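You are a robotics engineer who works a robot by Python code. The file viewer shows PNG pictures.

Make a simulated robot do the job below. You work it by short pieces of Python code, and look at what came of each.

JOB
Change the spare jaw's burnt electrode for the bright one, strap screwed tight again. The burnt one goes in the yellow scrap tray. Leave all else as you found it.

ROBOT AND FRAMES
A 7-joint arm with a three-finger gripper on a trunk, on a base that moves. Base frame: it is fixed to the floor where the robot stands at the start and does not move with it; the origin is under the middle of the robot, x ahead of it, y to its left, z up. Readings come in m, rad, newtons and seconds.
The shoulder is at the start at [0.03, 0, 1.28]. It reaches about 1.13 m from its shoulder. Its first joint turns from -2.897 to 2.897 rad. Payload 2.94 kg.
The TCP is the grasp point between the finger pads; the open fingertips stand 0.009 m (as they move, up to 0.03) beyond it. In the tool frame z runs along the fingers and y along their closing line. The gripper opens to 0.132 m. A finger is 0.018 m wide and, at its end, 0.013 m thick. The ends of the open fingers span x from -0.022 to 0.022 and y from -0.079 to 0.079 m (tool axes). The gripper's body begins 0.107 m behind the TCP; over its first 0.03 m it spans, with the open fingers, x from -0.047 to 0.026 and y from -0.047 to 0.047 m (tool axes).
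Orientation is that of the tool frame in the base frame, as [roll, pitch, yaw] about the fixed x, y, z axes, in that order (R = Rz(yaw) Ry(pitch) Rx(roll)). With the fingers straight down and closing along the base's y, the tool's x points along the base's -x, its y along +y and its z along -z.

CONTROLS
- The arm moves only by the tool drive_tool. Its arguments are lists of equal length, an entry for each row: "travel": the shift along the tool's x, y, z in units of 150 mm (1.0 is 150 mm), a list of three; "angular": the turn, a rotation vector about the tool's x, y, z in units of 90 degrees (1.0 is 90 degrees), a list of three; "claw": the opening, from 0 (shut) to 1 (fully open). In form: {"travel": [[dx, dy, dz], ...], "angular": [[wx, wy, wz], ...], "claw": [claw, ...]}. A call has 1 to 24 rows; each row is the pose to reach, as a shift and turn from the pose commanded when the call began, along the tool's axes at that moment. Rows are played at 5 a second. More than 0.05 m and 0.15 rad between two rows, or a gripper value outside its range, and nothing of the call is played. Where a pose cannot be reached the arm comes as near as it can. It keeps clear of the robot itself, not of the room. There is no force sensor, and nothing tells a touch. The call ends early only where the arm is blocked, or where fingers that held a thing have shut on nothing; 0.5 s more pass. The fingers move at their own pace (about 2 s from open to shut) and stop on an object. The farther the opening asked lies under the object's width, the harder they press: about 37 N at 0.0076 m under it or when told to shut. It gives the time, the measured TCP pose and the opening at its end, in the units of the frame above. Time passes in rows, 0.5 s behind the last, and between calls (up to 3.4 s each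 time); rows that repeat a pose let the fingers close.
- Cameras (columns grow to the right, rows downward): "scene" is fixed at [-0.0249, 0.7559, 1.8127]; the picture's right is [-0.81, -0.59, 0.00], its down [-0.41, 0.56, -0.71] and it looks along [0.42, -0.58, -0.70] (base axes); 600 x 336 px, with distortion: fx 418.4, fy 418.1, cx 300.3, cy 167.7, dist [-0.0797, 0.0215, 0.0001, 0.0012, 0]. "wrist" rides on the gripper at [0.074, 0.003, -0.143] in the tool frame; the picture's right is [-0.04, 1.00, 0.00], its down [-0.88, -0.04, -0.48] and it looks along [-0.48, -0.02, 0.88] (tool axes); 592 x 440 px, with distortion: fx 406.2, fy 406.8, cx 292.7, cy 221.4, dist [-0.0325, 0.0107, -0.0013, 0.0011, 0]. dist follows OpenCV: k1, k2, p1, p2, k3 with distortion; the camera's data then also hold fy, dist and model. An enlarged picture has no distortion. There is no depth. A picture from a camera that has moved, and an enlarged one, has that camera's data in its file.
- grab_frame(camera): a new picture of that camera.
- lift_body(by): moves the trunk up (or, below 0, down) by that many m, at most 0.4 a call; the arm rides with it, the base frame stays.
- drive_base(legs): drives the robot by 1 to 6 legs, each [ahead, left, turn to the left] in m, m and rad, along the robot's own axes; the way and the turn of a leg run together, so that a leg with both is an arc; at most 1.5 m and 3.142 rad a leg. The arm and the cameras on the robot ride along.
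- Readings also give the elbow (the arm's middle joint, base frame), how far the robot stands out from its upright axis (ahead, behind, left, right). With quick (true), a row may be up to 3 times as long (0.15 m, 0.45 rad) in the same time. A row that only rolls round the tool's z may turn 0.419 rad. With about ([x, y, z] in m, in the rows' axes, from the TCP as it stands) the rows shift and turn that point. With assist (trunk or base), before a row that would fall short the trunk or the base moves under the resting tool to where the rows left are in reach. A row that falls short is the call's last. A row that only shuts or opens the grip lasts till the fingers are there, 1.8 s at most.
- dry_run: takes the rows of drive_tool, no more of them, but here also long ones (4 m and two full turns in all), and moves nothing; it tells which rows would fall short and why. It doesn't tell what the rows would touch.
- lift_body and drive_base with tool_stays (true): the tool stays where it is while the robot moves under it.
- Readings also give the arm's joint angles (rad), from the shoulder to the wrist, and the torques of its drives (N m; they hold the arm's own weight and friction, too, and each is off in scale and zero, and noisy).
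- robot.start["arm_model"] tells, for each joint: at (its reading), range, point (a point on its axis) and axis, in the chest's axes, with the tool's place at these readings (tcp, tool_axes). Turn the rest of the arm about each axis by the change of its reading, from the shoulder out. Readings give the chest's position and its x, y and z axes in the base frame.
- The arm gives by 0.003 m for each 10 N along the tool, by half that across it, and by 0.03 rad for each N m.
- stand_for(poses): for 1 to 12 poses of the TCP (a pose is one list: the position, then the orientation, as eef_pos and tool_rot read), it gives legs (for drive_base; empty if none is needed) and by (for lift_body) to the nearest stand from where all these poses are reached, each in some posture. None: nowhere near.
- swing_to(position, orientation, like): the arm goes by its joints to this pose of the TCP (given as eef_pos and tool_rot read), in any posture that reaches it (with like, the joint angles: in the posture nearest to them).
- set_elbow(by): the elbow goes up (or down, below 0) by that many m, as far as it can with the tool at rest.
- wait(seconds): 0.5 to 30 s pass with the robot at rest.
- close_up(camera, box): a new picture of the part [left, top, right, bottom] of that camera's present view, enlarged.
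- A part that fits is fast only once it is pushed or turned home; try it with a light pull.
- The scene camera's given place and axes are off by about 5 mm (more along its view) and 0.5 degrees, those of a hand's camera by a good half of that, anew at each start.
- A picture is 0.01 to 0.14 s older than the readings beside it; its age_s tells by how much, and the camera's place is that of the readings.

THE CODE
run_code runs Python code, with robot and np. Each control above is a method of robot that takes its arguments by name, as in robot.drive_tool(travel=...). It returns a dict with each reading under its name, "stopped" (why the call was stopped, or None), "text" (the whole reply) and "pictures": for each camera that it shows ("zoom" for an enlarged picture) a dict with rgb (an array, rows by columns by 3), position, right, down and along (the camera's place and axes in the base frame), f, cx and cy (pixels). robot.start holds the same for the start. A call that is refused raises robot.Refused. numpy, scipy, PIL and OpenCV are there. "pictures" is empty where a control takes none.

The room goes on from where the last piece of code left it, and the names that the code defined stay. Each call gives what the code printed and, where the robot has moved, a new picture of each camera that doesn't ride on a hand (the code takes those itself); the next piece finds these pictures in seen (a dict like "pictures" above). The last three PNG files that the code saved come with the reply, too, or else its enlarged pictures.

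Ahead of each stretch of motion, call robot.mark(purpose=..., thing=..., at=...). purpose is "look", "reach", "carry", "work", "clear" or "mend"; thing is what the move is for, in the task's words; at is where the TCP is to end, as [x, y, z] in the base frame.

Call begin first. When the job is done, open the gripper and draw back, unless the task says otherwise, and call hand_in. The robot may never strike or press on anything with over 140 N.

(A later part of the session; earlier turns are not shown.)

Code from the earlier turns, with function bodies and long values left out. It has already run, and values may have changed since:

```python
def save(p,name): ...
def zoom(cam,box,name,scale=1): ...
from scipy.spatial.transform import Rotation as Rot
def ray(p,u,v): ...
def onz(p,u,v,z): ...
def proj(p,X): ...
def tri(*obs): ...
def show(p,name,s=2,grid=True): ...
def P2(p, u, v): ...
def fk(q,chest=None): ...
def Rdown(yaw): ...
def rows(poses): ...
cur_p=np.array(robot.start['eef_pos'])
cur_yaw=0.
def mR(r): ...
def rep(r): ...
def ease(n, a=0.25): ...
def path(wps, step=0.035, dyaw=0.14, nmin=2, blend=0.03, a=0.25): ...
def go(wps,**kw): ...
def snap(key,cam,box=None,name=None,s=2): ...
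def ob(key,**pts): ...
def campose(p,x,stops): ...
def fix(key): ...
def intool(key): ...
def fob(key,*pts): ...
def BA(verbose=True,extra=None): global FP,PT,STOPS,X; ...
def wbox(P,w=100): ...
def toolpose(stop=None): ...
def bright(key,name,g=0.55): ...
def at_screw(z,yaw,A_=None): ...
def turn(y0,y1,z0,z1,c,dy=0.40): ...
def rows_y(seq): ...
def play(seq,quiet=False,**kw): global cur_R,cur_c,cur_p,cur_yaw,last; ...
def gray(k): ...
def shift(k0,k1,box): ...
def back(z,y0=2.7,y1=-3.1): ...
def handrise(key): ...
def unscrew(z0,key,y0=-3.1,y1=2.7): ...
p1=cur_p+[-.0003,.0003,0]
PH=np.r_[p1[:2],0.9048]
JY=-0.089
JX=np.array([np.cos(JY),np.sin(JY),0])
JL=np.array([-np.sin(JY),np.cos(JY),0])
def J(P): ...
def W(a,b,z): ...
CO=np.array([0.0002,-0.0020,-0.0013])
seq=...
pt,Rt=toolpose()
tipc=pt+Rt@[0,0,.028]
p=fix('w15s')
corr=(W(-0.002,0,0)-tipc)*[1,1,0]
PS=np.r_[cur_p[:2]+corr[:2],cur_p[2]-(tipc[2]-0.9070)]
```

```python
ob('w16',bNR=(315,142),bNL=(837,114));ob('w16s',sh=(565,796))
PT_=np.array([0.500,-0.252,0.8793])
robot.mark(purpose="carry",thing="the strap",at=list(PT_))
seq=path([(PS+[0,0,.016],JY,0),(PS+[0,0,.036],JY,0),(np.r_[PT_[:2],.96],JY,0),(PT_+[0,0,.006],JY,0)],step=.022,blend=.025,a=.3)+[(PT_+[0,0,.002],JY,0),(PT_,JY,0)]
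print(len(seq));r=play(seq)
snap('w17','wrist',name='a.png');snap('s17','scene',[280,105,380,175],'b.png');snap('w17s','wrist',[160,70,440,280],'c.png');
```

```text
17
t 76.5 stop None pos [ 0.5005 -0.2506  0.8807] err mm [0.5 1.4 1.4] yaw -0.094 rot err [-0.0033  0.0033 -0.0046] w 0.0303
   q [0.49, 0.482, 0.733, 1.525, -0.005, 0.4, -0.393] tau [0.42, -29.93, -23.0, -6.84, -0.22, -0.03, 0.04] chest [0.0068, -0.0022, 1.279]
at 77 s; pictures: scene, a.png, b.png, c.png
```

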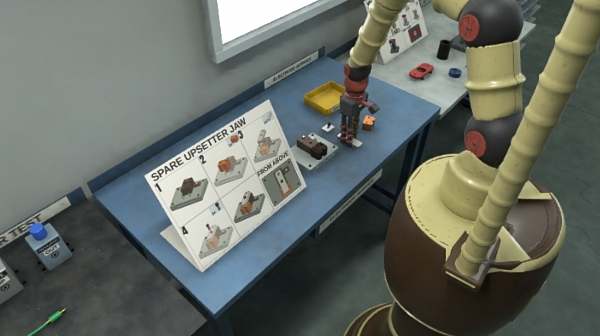

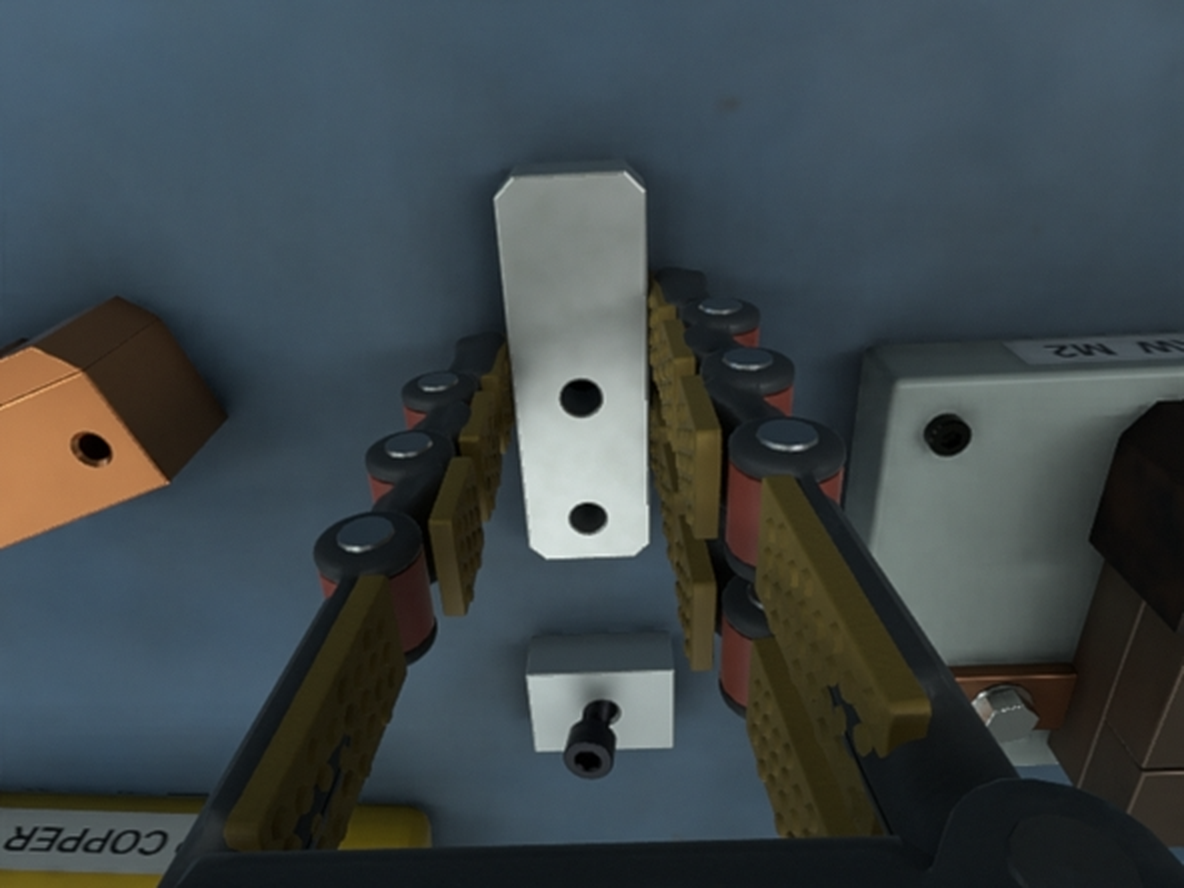

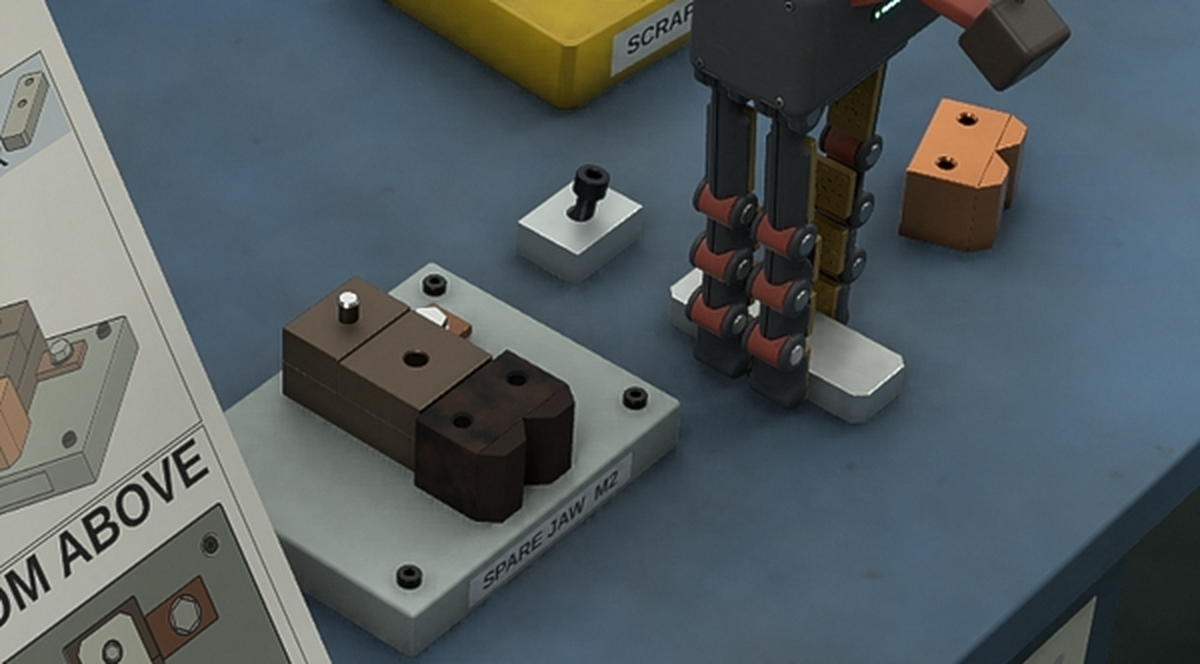

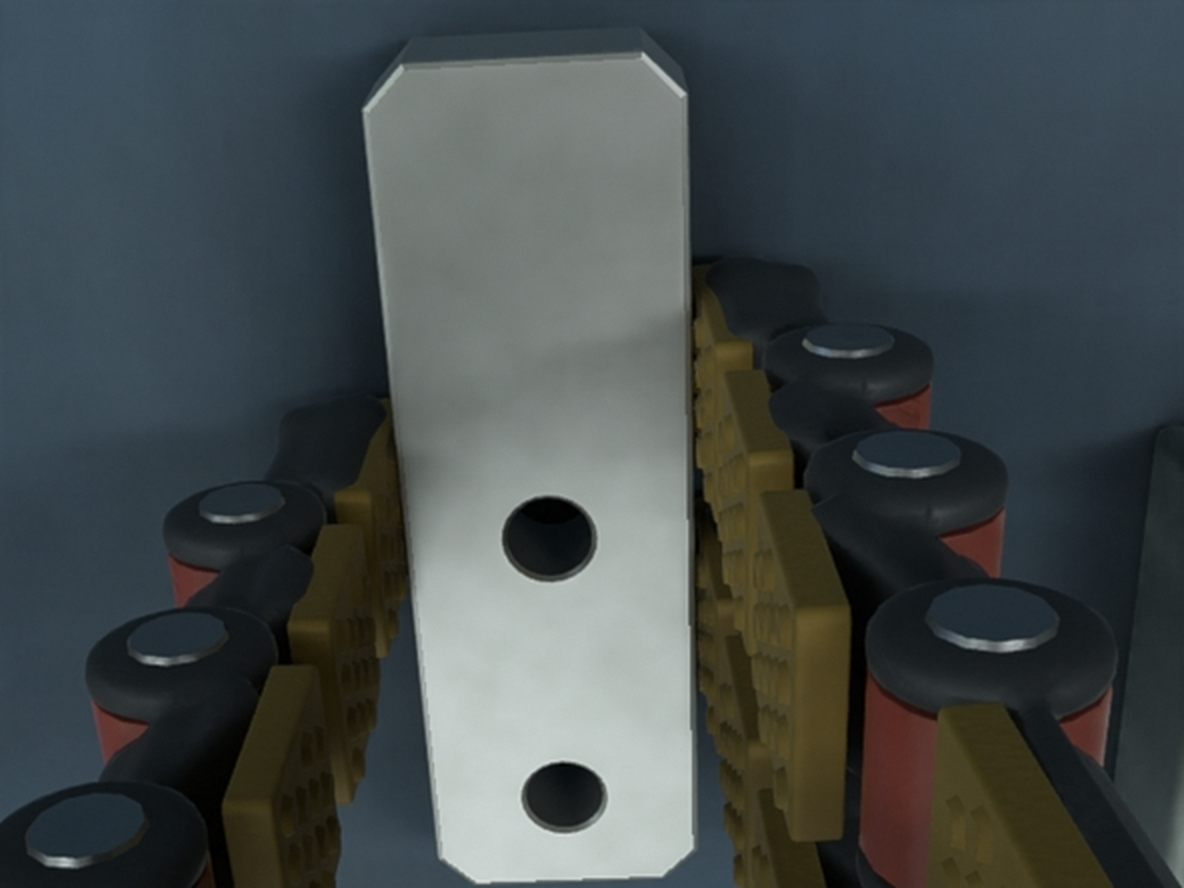

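```python
ob('w17',bNR=(950,438),eL=(91,449),hNL=(675,671),hFL=(673,747))
robot.mark(purpose="clear",thing="the strap",at=list(cur_p))
play([(cur_p,cur_yaw,0.33)],quiet=True)
snap('w18s','wrist',[160,70,440,280]);print(shift('w17s','w18s',(490,480,610,600)))
PE=np.r_[(PS+JX*(-0.0346+0.002))[:2],0.9125]
robot.mark(purpose="reach",thing="the burnt electrode",at=list(PE))
seq=path([(PT_+[0,0,.03],JY,.40),(PT_+[0,0,.08],JY,.5),(PE+[0,0,.055],JY,.5),(PE+[0,0,.024],JY,.5),(PE,JY,.5)],step=.024,blend=.03,a=.35)
print(len(seq));r=play(seq)
snap('w19','wrist');bright('w19','a.png',.7);snap('s19','scene',[280,112,370,168],'b.png');snap('w19s','wrist',[180,110,400,274]);bright('w19s','c.png')
```

```text
(array([-0.0928, -1.0454]), 0.9984756708145142)
15
t 81.5 stop None pos [ 0.5405 -0.1126  0.9139] err mm [0.9 2.3 1.4] yaw -0.094 rot err [ 0.      0.007  -0.0046] w 0.0664
   q [0.22, 0.401, 0.726, 1.583, 0.0, 0.431, -0.127] tau [1.39, -26.31, -22.12, -7.07, 0.01, 0.0, -0.11] chest [0.0056, 0.0001, 1.278]
at 82 s; pictures: scene, a.png, b.png, c.png
```

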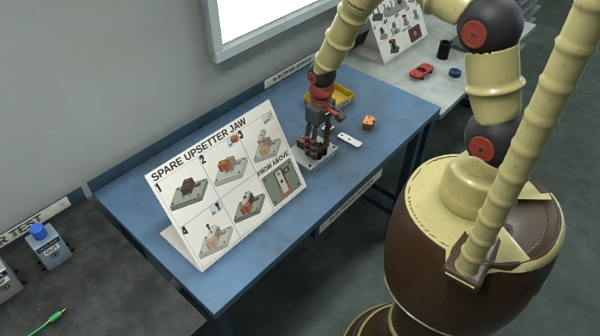

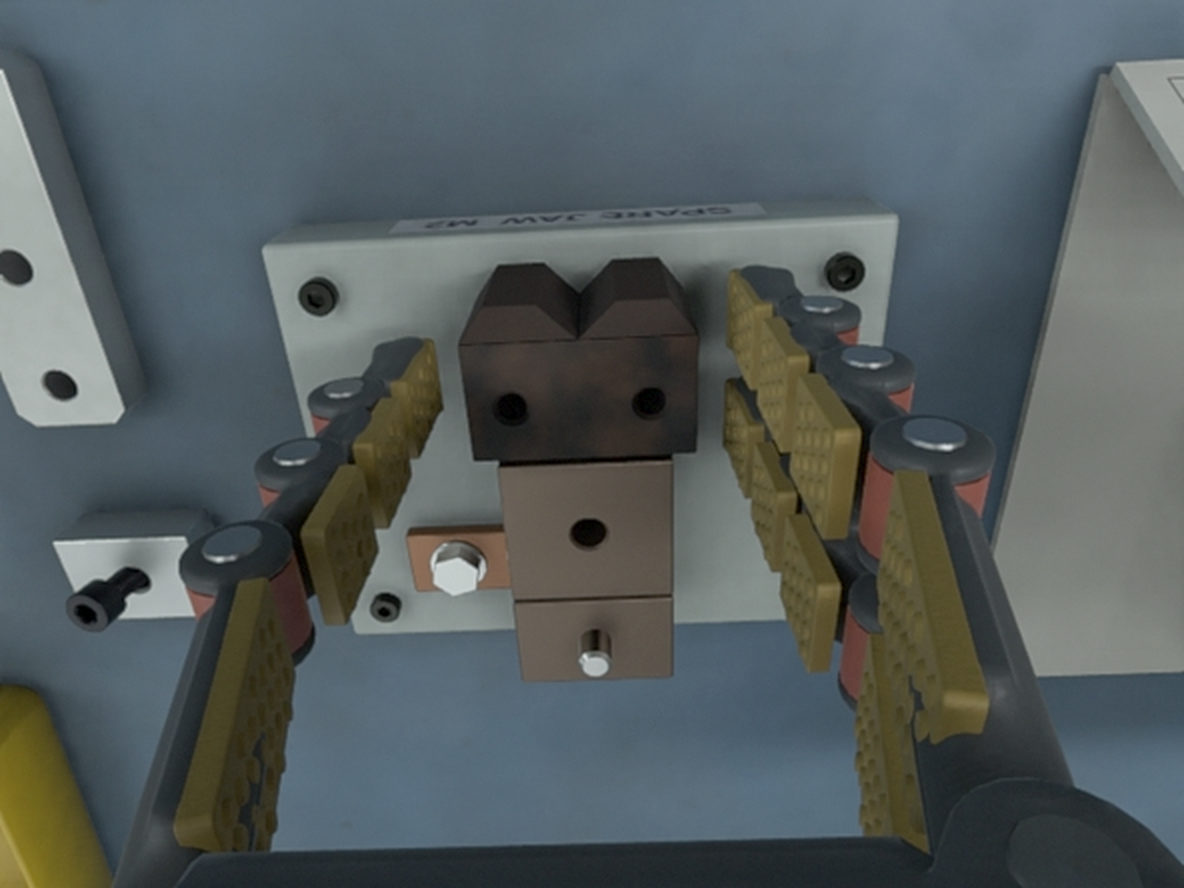

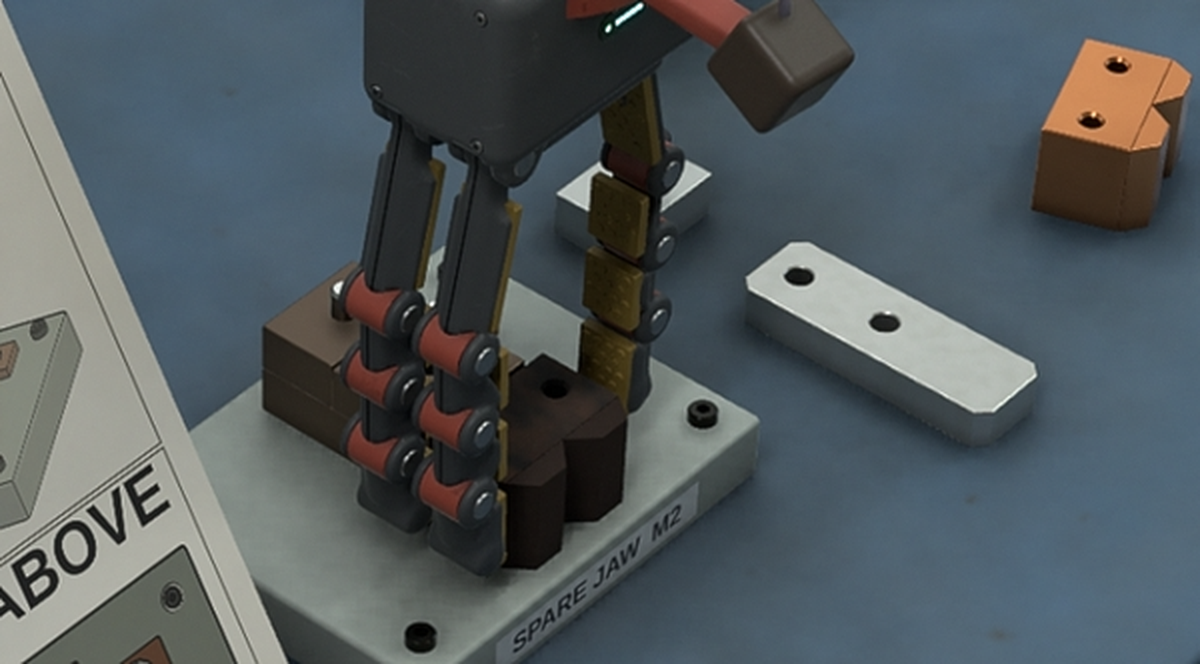

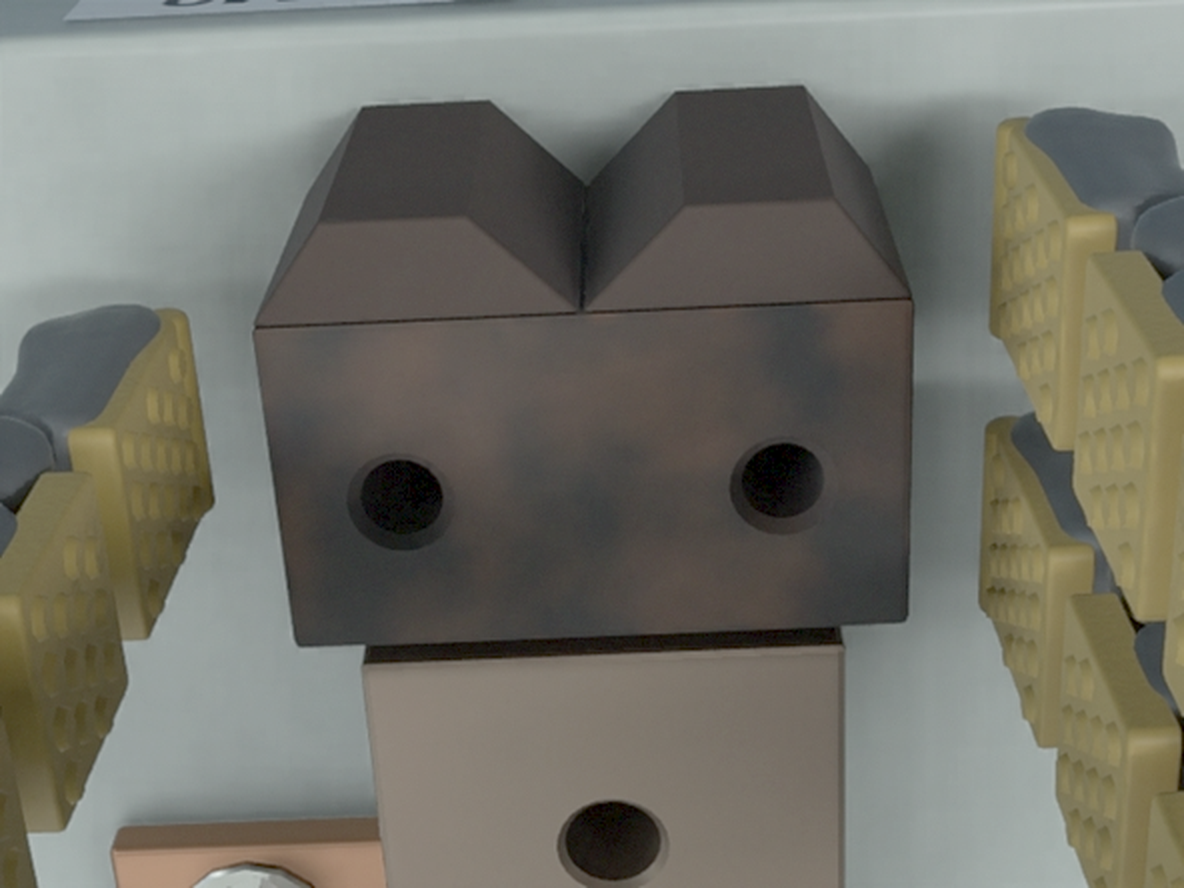

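```python
ob('w19',bNR=(317,299),bNL=(847,274),bFR=(384,611),hx=(457,575));ob('w19s',oR=(400,502),oL=(780,485))
ob('s17',oR=(517,378),oL=(461,421));ob('s19',oR=(554,388))
robot.mark(purpose="reach",thing="the burnt electrode",at=list(PE))
r=play([(PE,JY,0.)])
snap('w20','wrist');snap('w20s','wrist',[180,110,400,274]);bright('w20s','a.png');snap('w20b','wrist',[135,100,455,338]);bright('w20b','b.png',.7)
BA(False);print(J(PT['oR']),J(PT['oL']))
p=fix('zs');c=[onz(*P2(p,*a),.88) for a in [(779,145),(714,106),(857,100),(791,65)]];print(c,np.mean(c,0))
TC=np.mean(c,0)
print(robot.dry_run(**rows_y([(np.r_[TC[:2],.97],-.17,0),(np.r_[TC[:2],.893],-.17,0)]))['text'])
```

```text
t 82.9 stop None pos [ 0.5406 -0.1127  0.9144] err mm [1.  2.2 1.9] yaw -0.092 rot err [ 0.0038  0.0027 -0.0026] w 0.0498
   q [0.222, 0.4, 0.728, 1.585, 0.009, 0.428, -0.14] tau [1.25, -25.33, -20.41, -5.86, 0.02, -0.03, -0.11] chest [0.0055, 0.0, 1.278]
[-0.0332 -0.0153  0.9029] [-0.033   0.0147  0.9022]
[array([ 0.6525, -0.3313,  0.88  ]), array([ 0.775 , -0.3529,  0.88  ]), array([ 0.6243, -0.4837,  0.88  ]), array([ 0.747 , -0.5033,  0.88  ])] [ 0.6997 -0.4178  0.88  ]
every row is in reach
at 83 s; pictures: scene, a.png, b.png
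```

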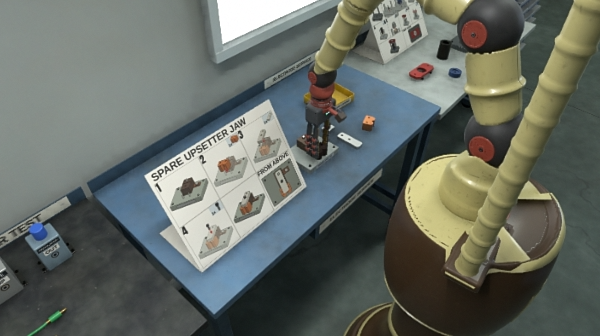

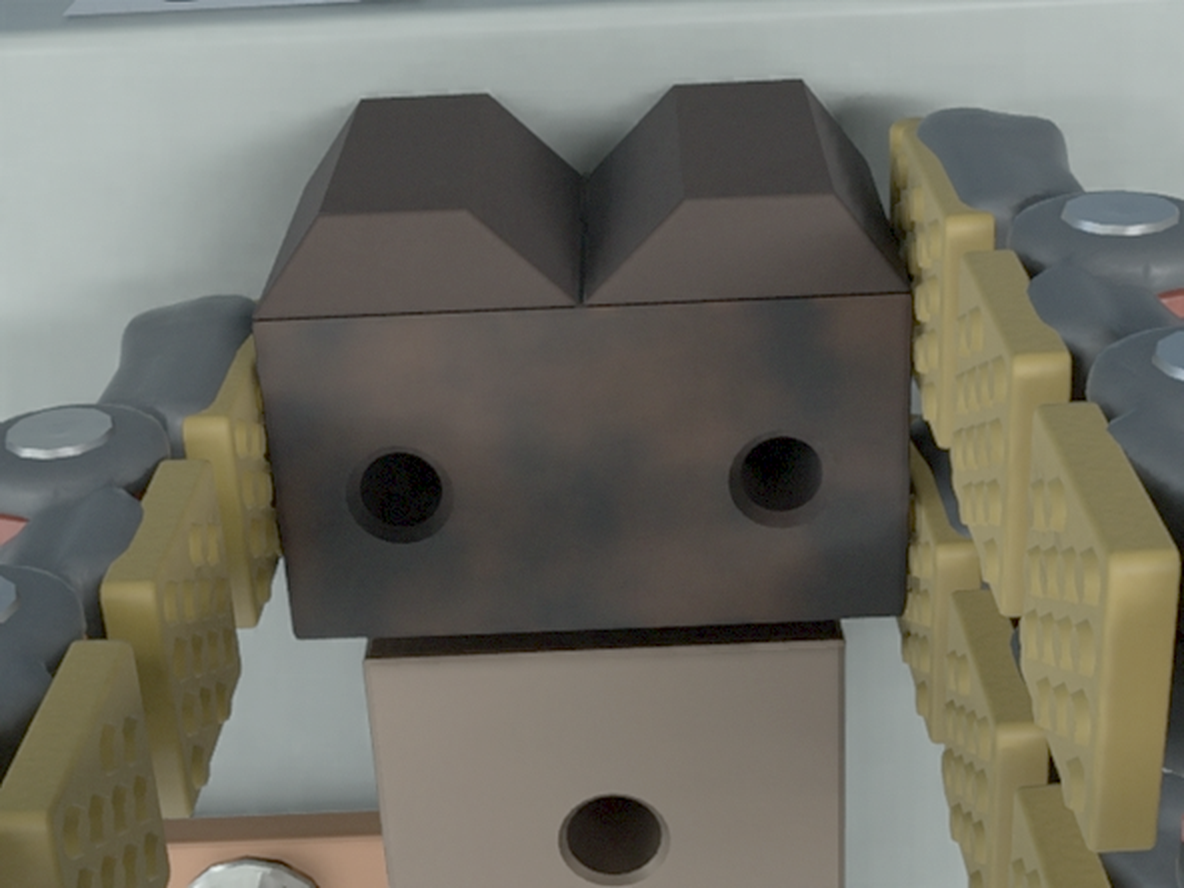

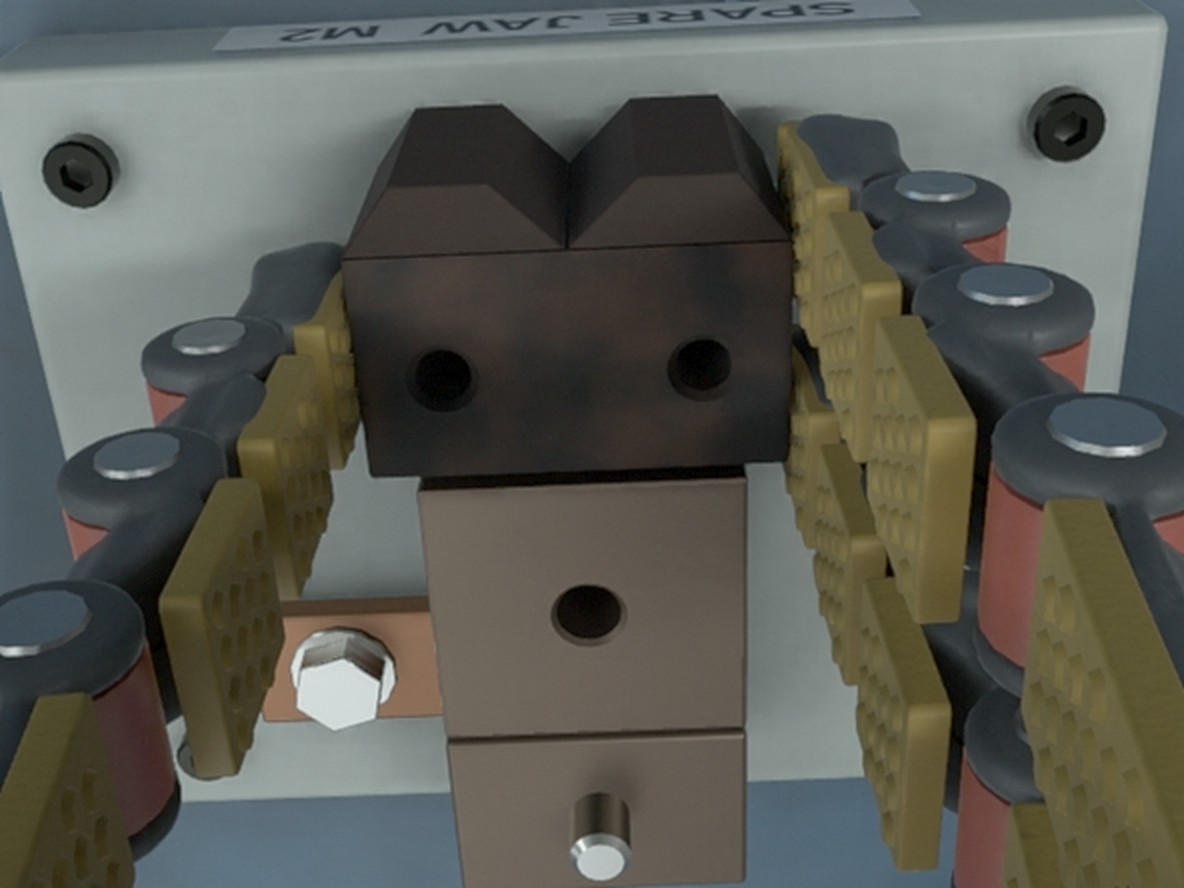

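```python
ob('w20b',bNR=(78,176),bNL=(1070,129),hx=(338,693),th=(589,614),pin=(602,862));ob('s17',th=(415,358),pin=(348,299))
robot.mark(purpose="carry",thing="the burnt electrode",at=[TC[0],TC[1],0.894])
r=play([(PE+[0,0,dz],JY,0.) for dz in (.002,.006,.012,.020,.030,.040)])
snap('w21b','wrist',[135,80,455,318]);bright('w21b','a.png',.7);snap('s21','scene',[290,130,350,164]);bright('s21','b.png',.7);snap('w21s','wrist',[180,110,400,274]);
```

```text
t 84.6 stop None pos [ 0.5391 -0.1136  0.9529] err mm [-0.5  1.3  0.4] yaw -0.092 rot err [ 0.0039  0.0037 -0.0026] w 0.0498
   q [0.223, 0.332, 0.7, 1.62, 0.007, 0.489, -0.138] tau [1.51, -28.25, -24.82, -8.5, -0.02, -0.06, -0.12] chest [0.0058, 0.0, 1.278]
at 85 s; pictures: scene, a.png, b.png
```

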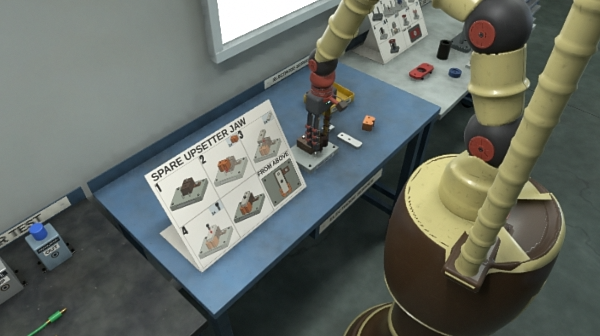

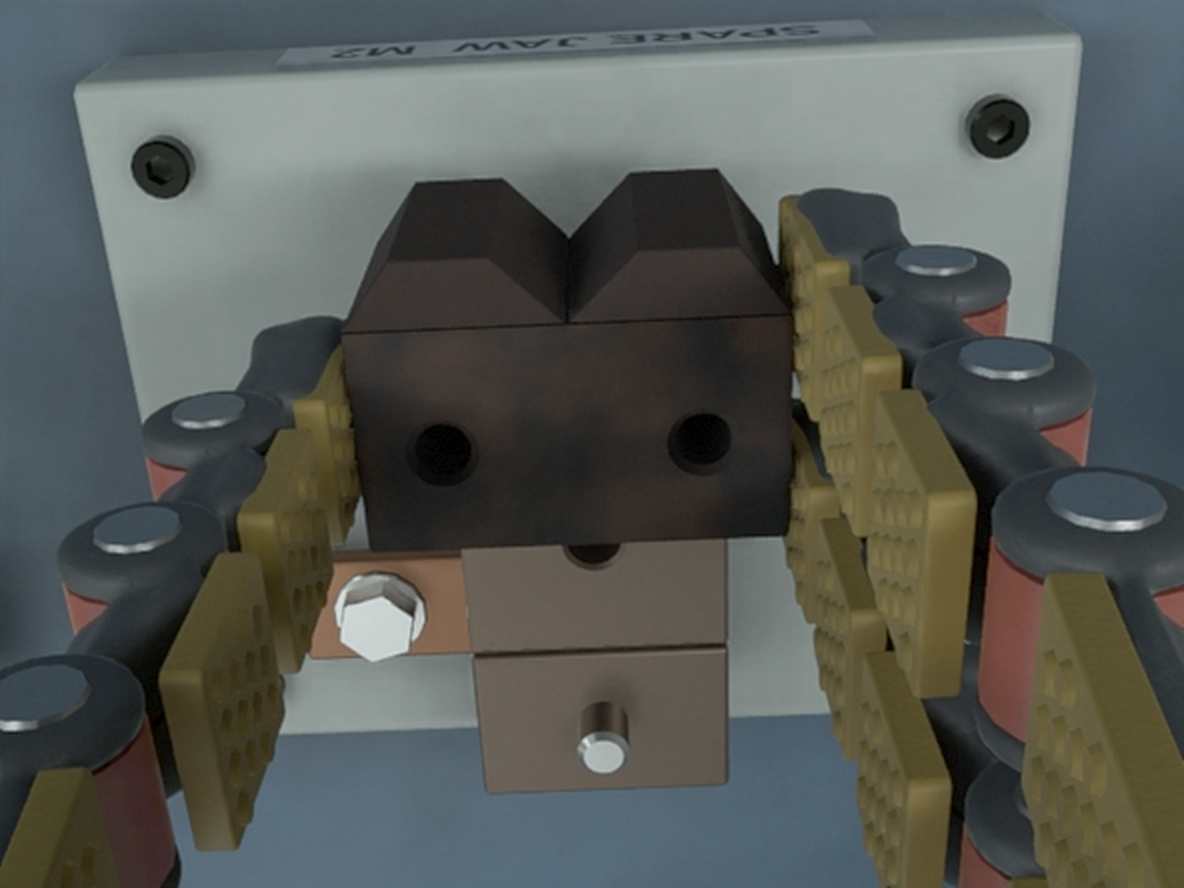

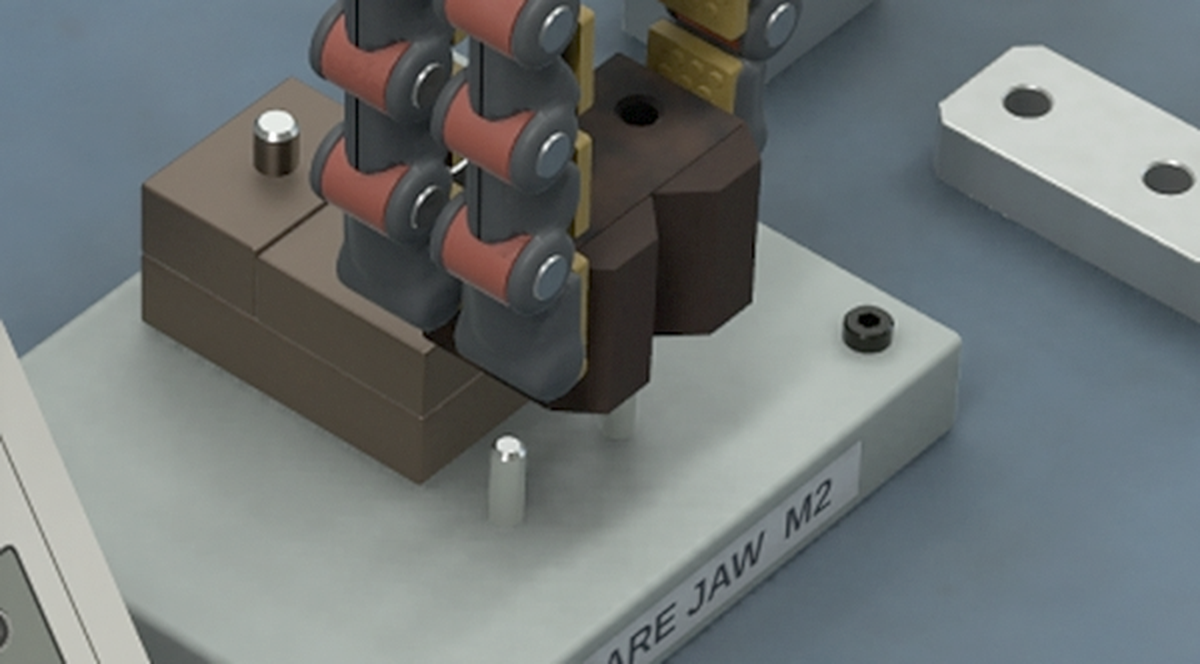

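```python
ob('w21b',bNR=(161,170),bNL=(1000,129),hx=(376,632),pin=(603,756));ob('s21',pin=(276,122),bNR=(869,320))
PY=np.array([0.695,-0.412,0.8930]);TY=-0.17
robot.mark(purpose="carry",thing="the burnt electrode",at=list(PY))
seq=path([(PE+[0,-.015,.068],JY,0),(PY+[0,0,.085],TY,0),(PY+[0,0,.007],TY,0)],step=.034,blend=.04,a=.35)+[(PY+[0,0,.002],TY,0),(PY,TY,0)]
print(len(seq));r=play(seq)
snap('w22','wrist');bright('w22','a.png',.8);snap('s22','scene',[290,130,350,164]);bright('s22','b.png',.7);snap('s22t','scene',[285,70,375,120],'c.png');
```

```text
19
t 88.7 stop None pos [ 0.6962 -0.4116  0.897 ] err mm [1.2 0.4 4. ] yaw -0.166 rot err [0.0017 0.0007 0.0044] w 0.0498
   q [0.555, 1.052, 0.346, 0.824, 0.003, 0.915, -0.393] tau [1.67, -40.83, -28.22, -11.25, -0.17, 0.23, -0.04] chest [0.008, -0.0023, 1.2779]
at 89 s; pictures: scene, a.png, b.png, c.png
```

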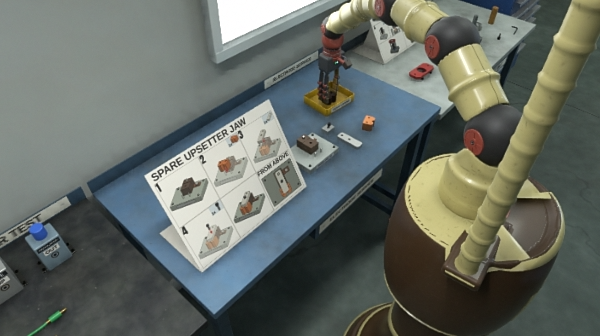

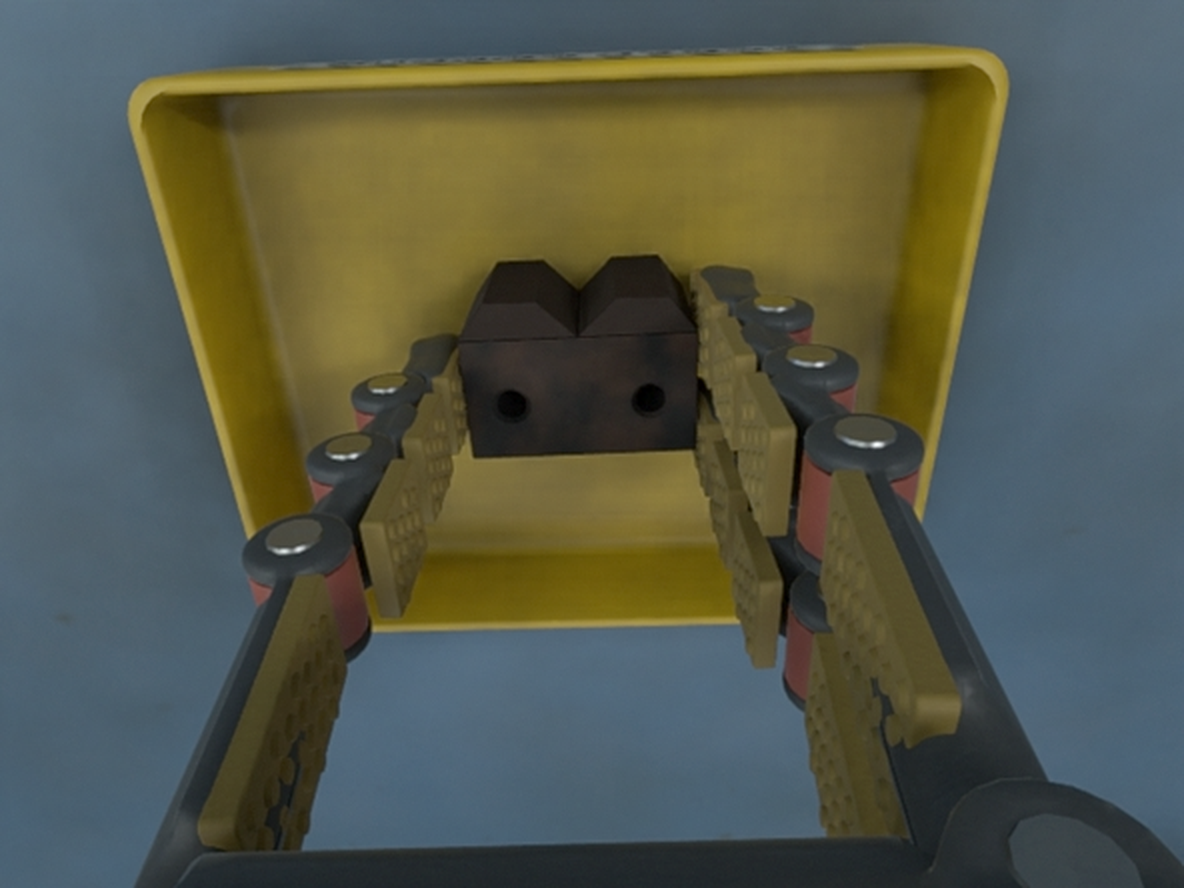

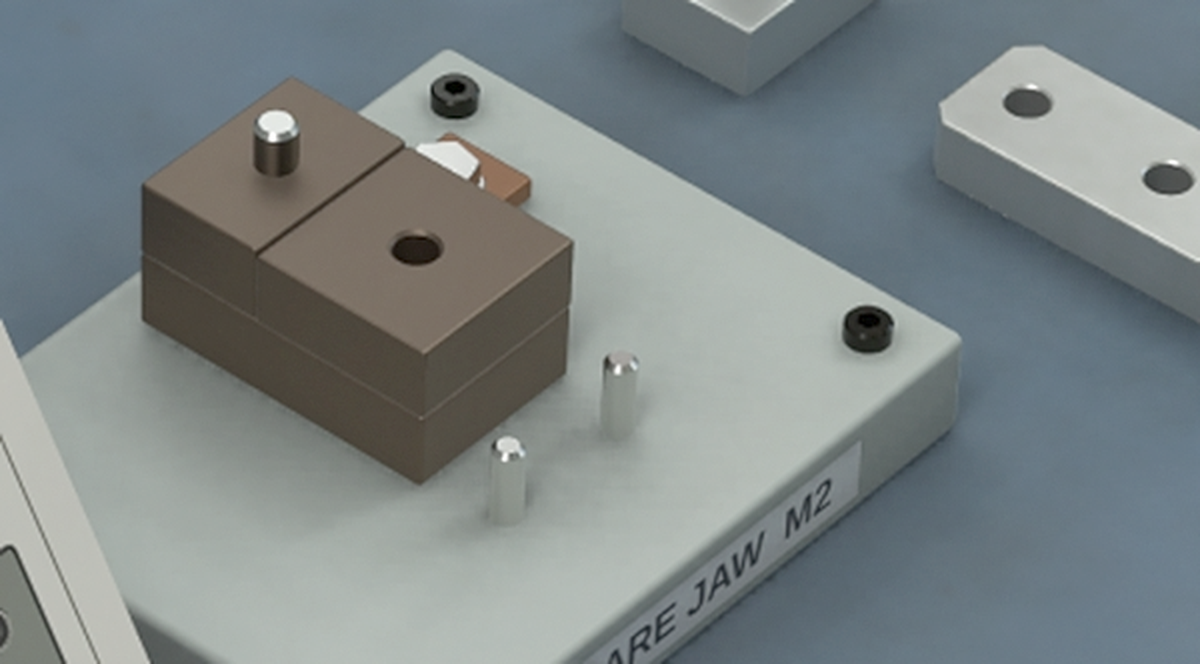

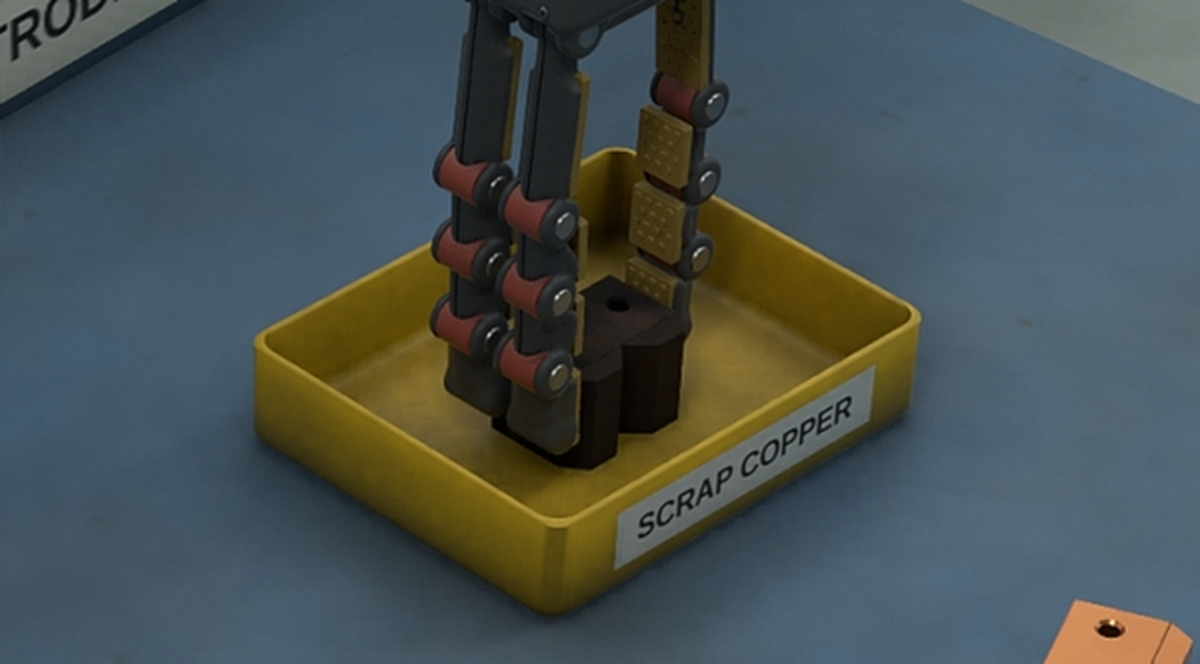

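```python
ob('s22',th=(417,247))
BA(False)
print('th',J(PT['th']),'pin',J(PT['pin']))
for uv in [(508,444),(621,358)]: print('dowel',J(onz(*P2(fix('s22'),*uv),.887)))
d=PT['eL']-PT['eR'];d2=PT['eLo']-PT['eRo'];EY=np.arctan2(-d[0],d[1]);print(EY,np.arctan2(-d2[0],d2[1]),PT['eL'],PT['eR'],PT['oL'],PT['oR'])
em=(PT['eL']+PT['eR'])/2
PN=em-0.0012*np.array([np.cos(EY),np.sin(EY),0])+[-.0003,-.0012,0];PN[2]=PE[2]-0.0205;print(PN)
robot.mark(purpose="clear",thing="the burnt electrode",at=list(cur_p))
play([(cur_p,cur_yaw,0.5)],quiet=True)
robot.mark(purpose="reach",thing="the bright electrode",at=list(PN))
seq=path([(PY+[0,0,.03],TY,.5),(PY+[0,0,.065],TY,.5),(PN+[0,0,.068],EY,.5),(PN+[0,0,.03],EY,.5),(PN,EY,.5)],step=.032,blend=.03,a=.35)
print(len(seq));r=play(seq)
snap('w23','wrist',name='a.png');snap('s23','scene',[295,70,405,150],'b.png');snap('w23s','wrist',[180,110,400,274],'c.png');
```

```text
th [ 0.0001 -0.      0.9024] pin [0.0322 0.     0.9124]
dowel [-0.0334  0.0147  0.887 ]
dowel [-0.0336 -0.0151  0.887 ]
0.24736725609149346 0.24896052607090824 [ 0.4922 -0.3507  0.8816] [ 0.4995 -0.3798  0.8817] [ 0.5429 -0.0984  0.9021] [ 0.54   -0.1283  0.9028]
[ 0.4944 -0.3668  0.892 ]
14
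t 93.7 stop None pos [ 0.4939 -0.3634  0.8931] err mm [-0.5  3.4  1.1] yaw 0.249 rot err [0.0032 0.006  0.0012] w 0.0656
   q [0.668, 0.569, 0.661, 1.395, -0.002, 0.518, -0.913] tau [0.77, -31.21, -23.66, -7.32, -0.12, -0.06, -0.04] chest [0.0046, -0.0034, 1.2781]
at 94 s; pictures: scene, a.png, b.png, c.png
```

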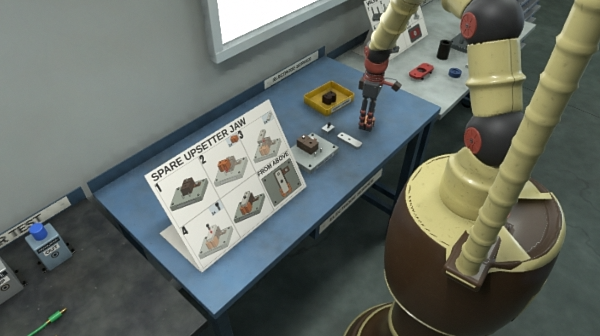

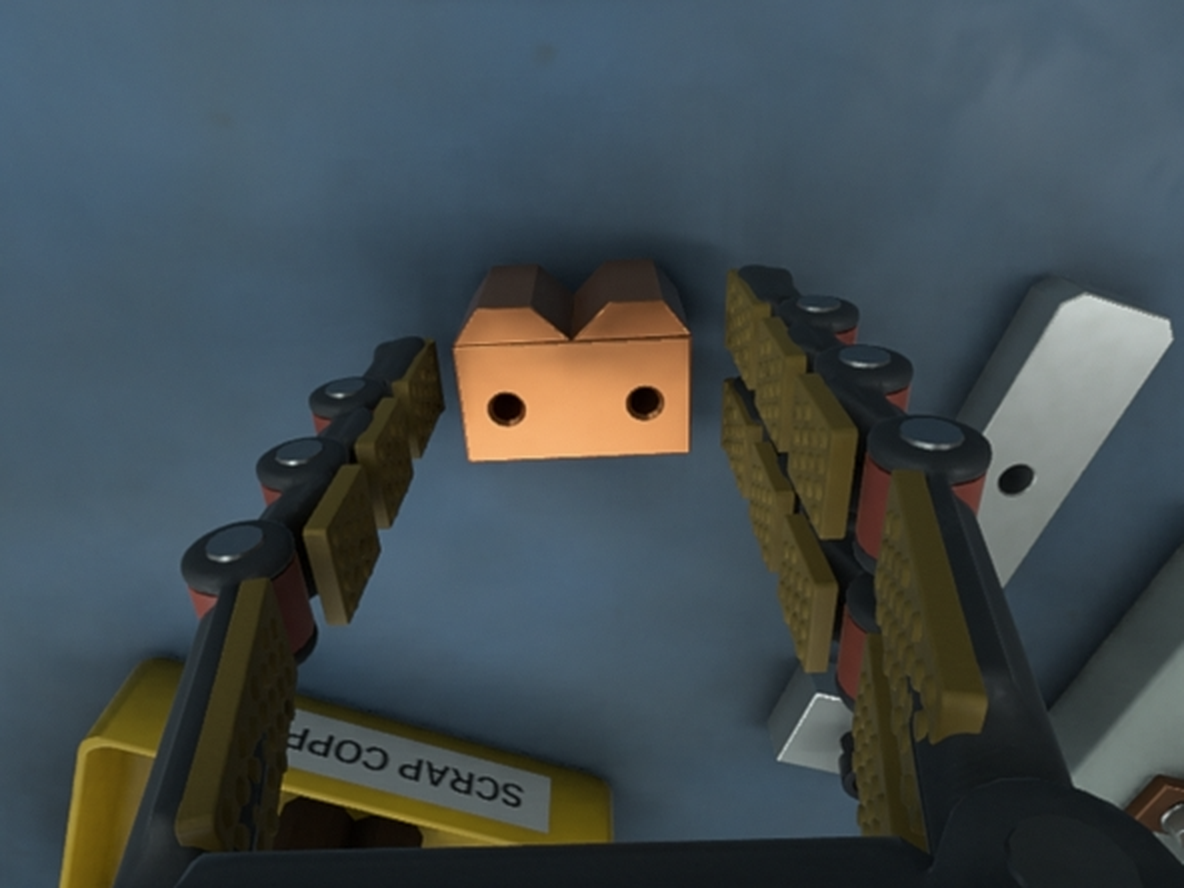

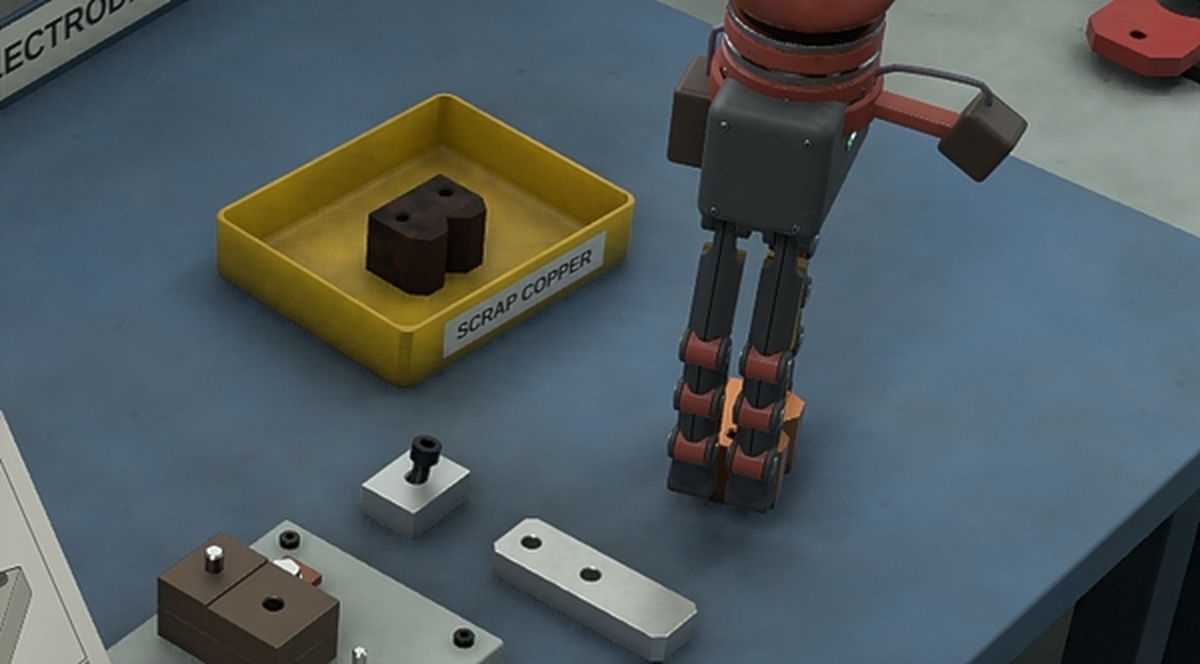

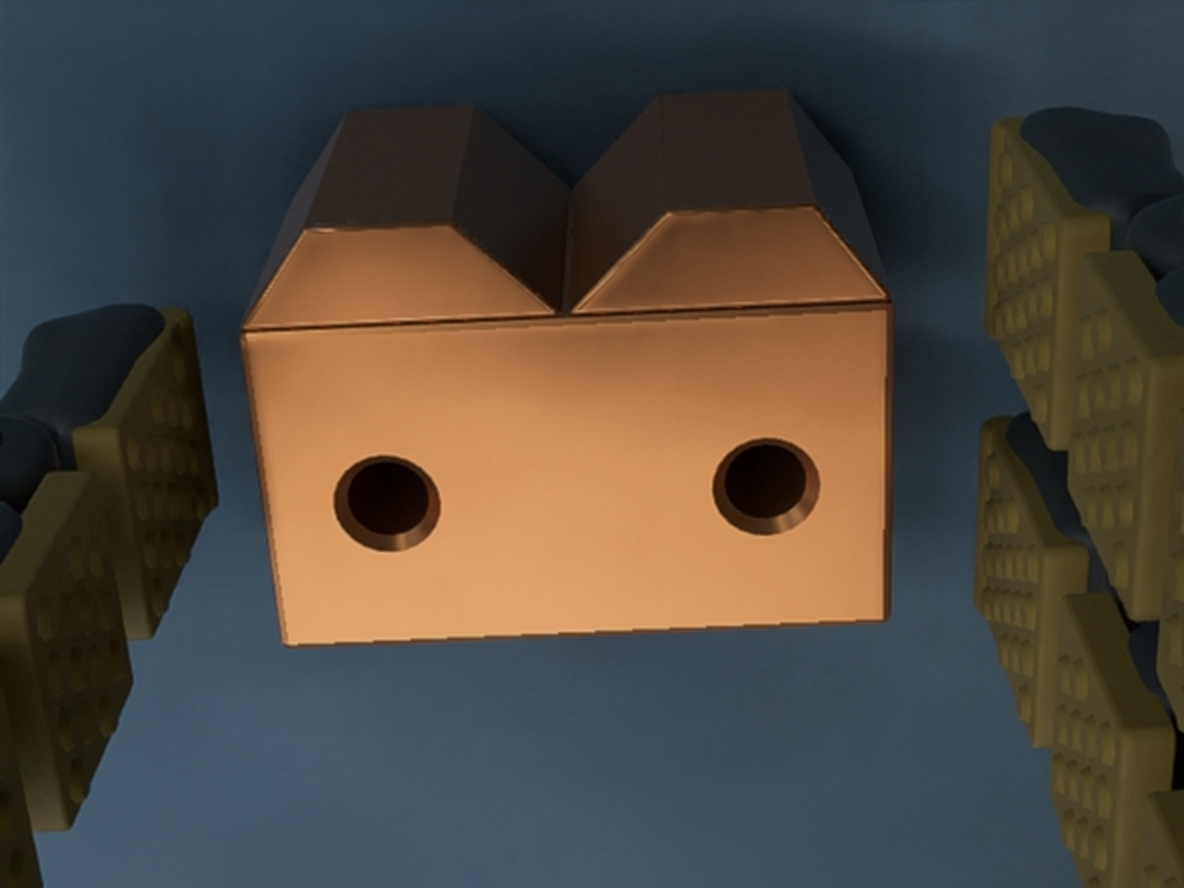

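```python
robot.mark(purpose="reach",thing="the bright electrode",at=list(PN))
r=play([(PN,EY,0.)])
snap('w24s','wrist',[180,110,400,274],'a.png');
```

```text
t 95.3 stop None pos [ 0.4947 -0.3641  0.8934] err mm [0.3 2.7 1.4] yaw 0.247 rot err [-0.0013  0.0028 -0.0008] w 0.0497
   q [0.667, 0.567, 0.661, 1.395, -0.005, 0.515, -0.906] tau [1.27, -31.27, -24.72, -8.73, 0.05, -0.29, -0.2] chest [0.0045, -0.0032, 1.2781]
at 95 s; pictures: scene, a.png
```

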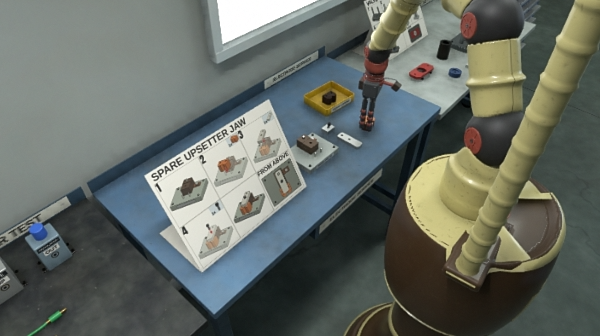

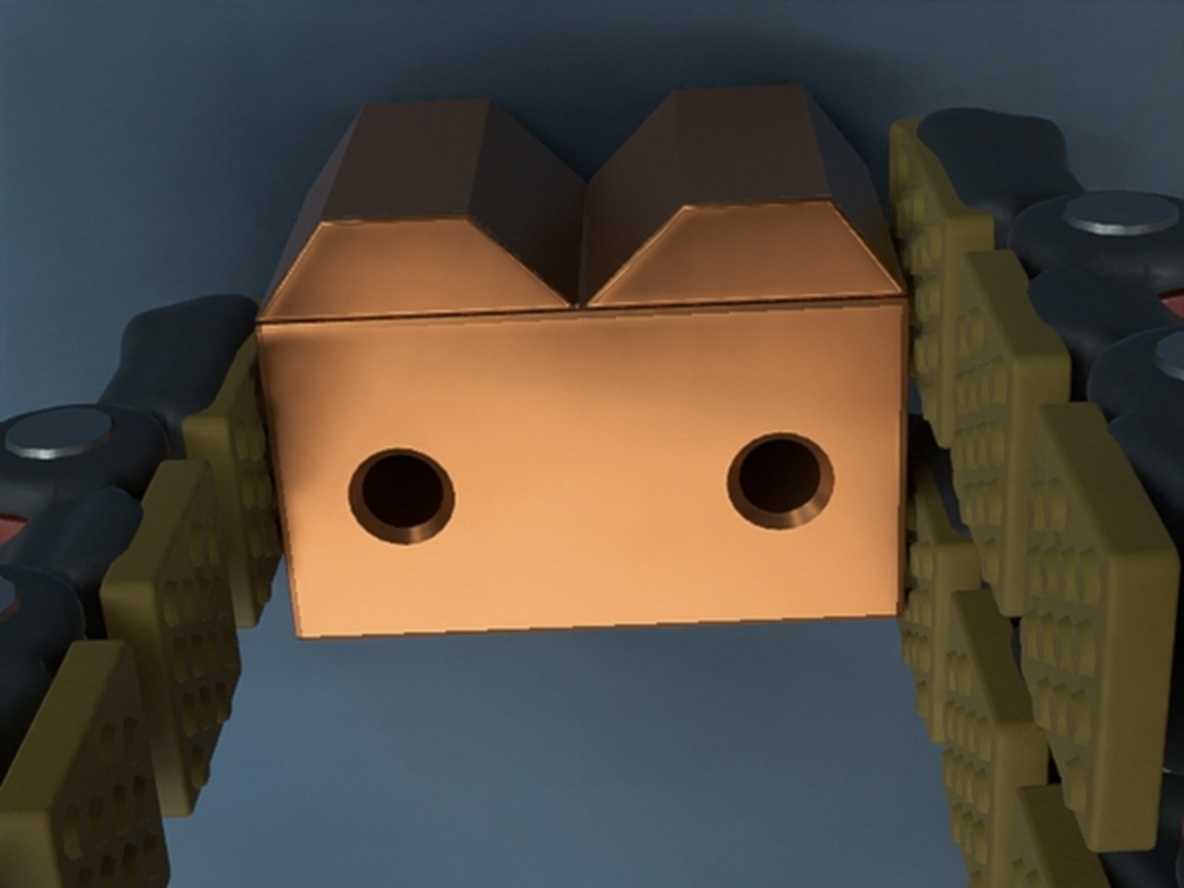

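```python
robot.mark(purpose="carry",thing="the bright electrode",at=list(PE))
seq=path([(PN+[0,0,.05],EY,0),(PE-.004*JX+[0,0,.062],JY,0),(PE+[0,0,.034],JY,0),(PE+[0,0,.023],JY,0)],step=.03,blend=.03,a=.38)+[(PE+[0,0,.020],JY,0)]
print(len(seq));r=play(seq)
snap('w25b','wrist',[135,90,455,328],'a.png');snap('s25','scene',[290,130,350,164],'b.png');snap('w25s','wrist',[180,110,400,274],'c.png');
```

```text
17
t 99.8 stop None pos [ 0.5389 -0.1137  0.9353] err mm [-0.7  1.2  2.8] yaw -0.088 rot err [0.0001 0.008  0.0014] w 0.0497
   q [0.222, 0.361, 0.717, 1.602, 0.003, 0.461, -0.138] tau [0.96, -29.13, -24.45, -7.76, -0.13, 0.04, 0.08] chest [0.007, -0.0001, 1.2785]
at 100 s; pictures: scene, a.png, b.png, c.png
```

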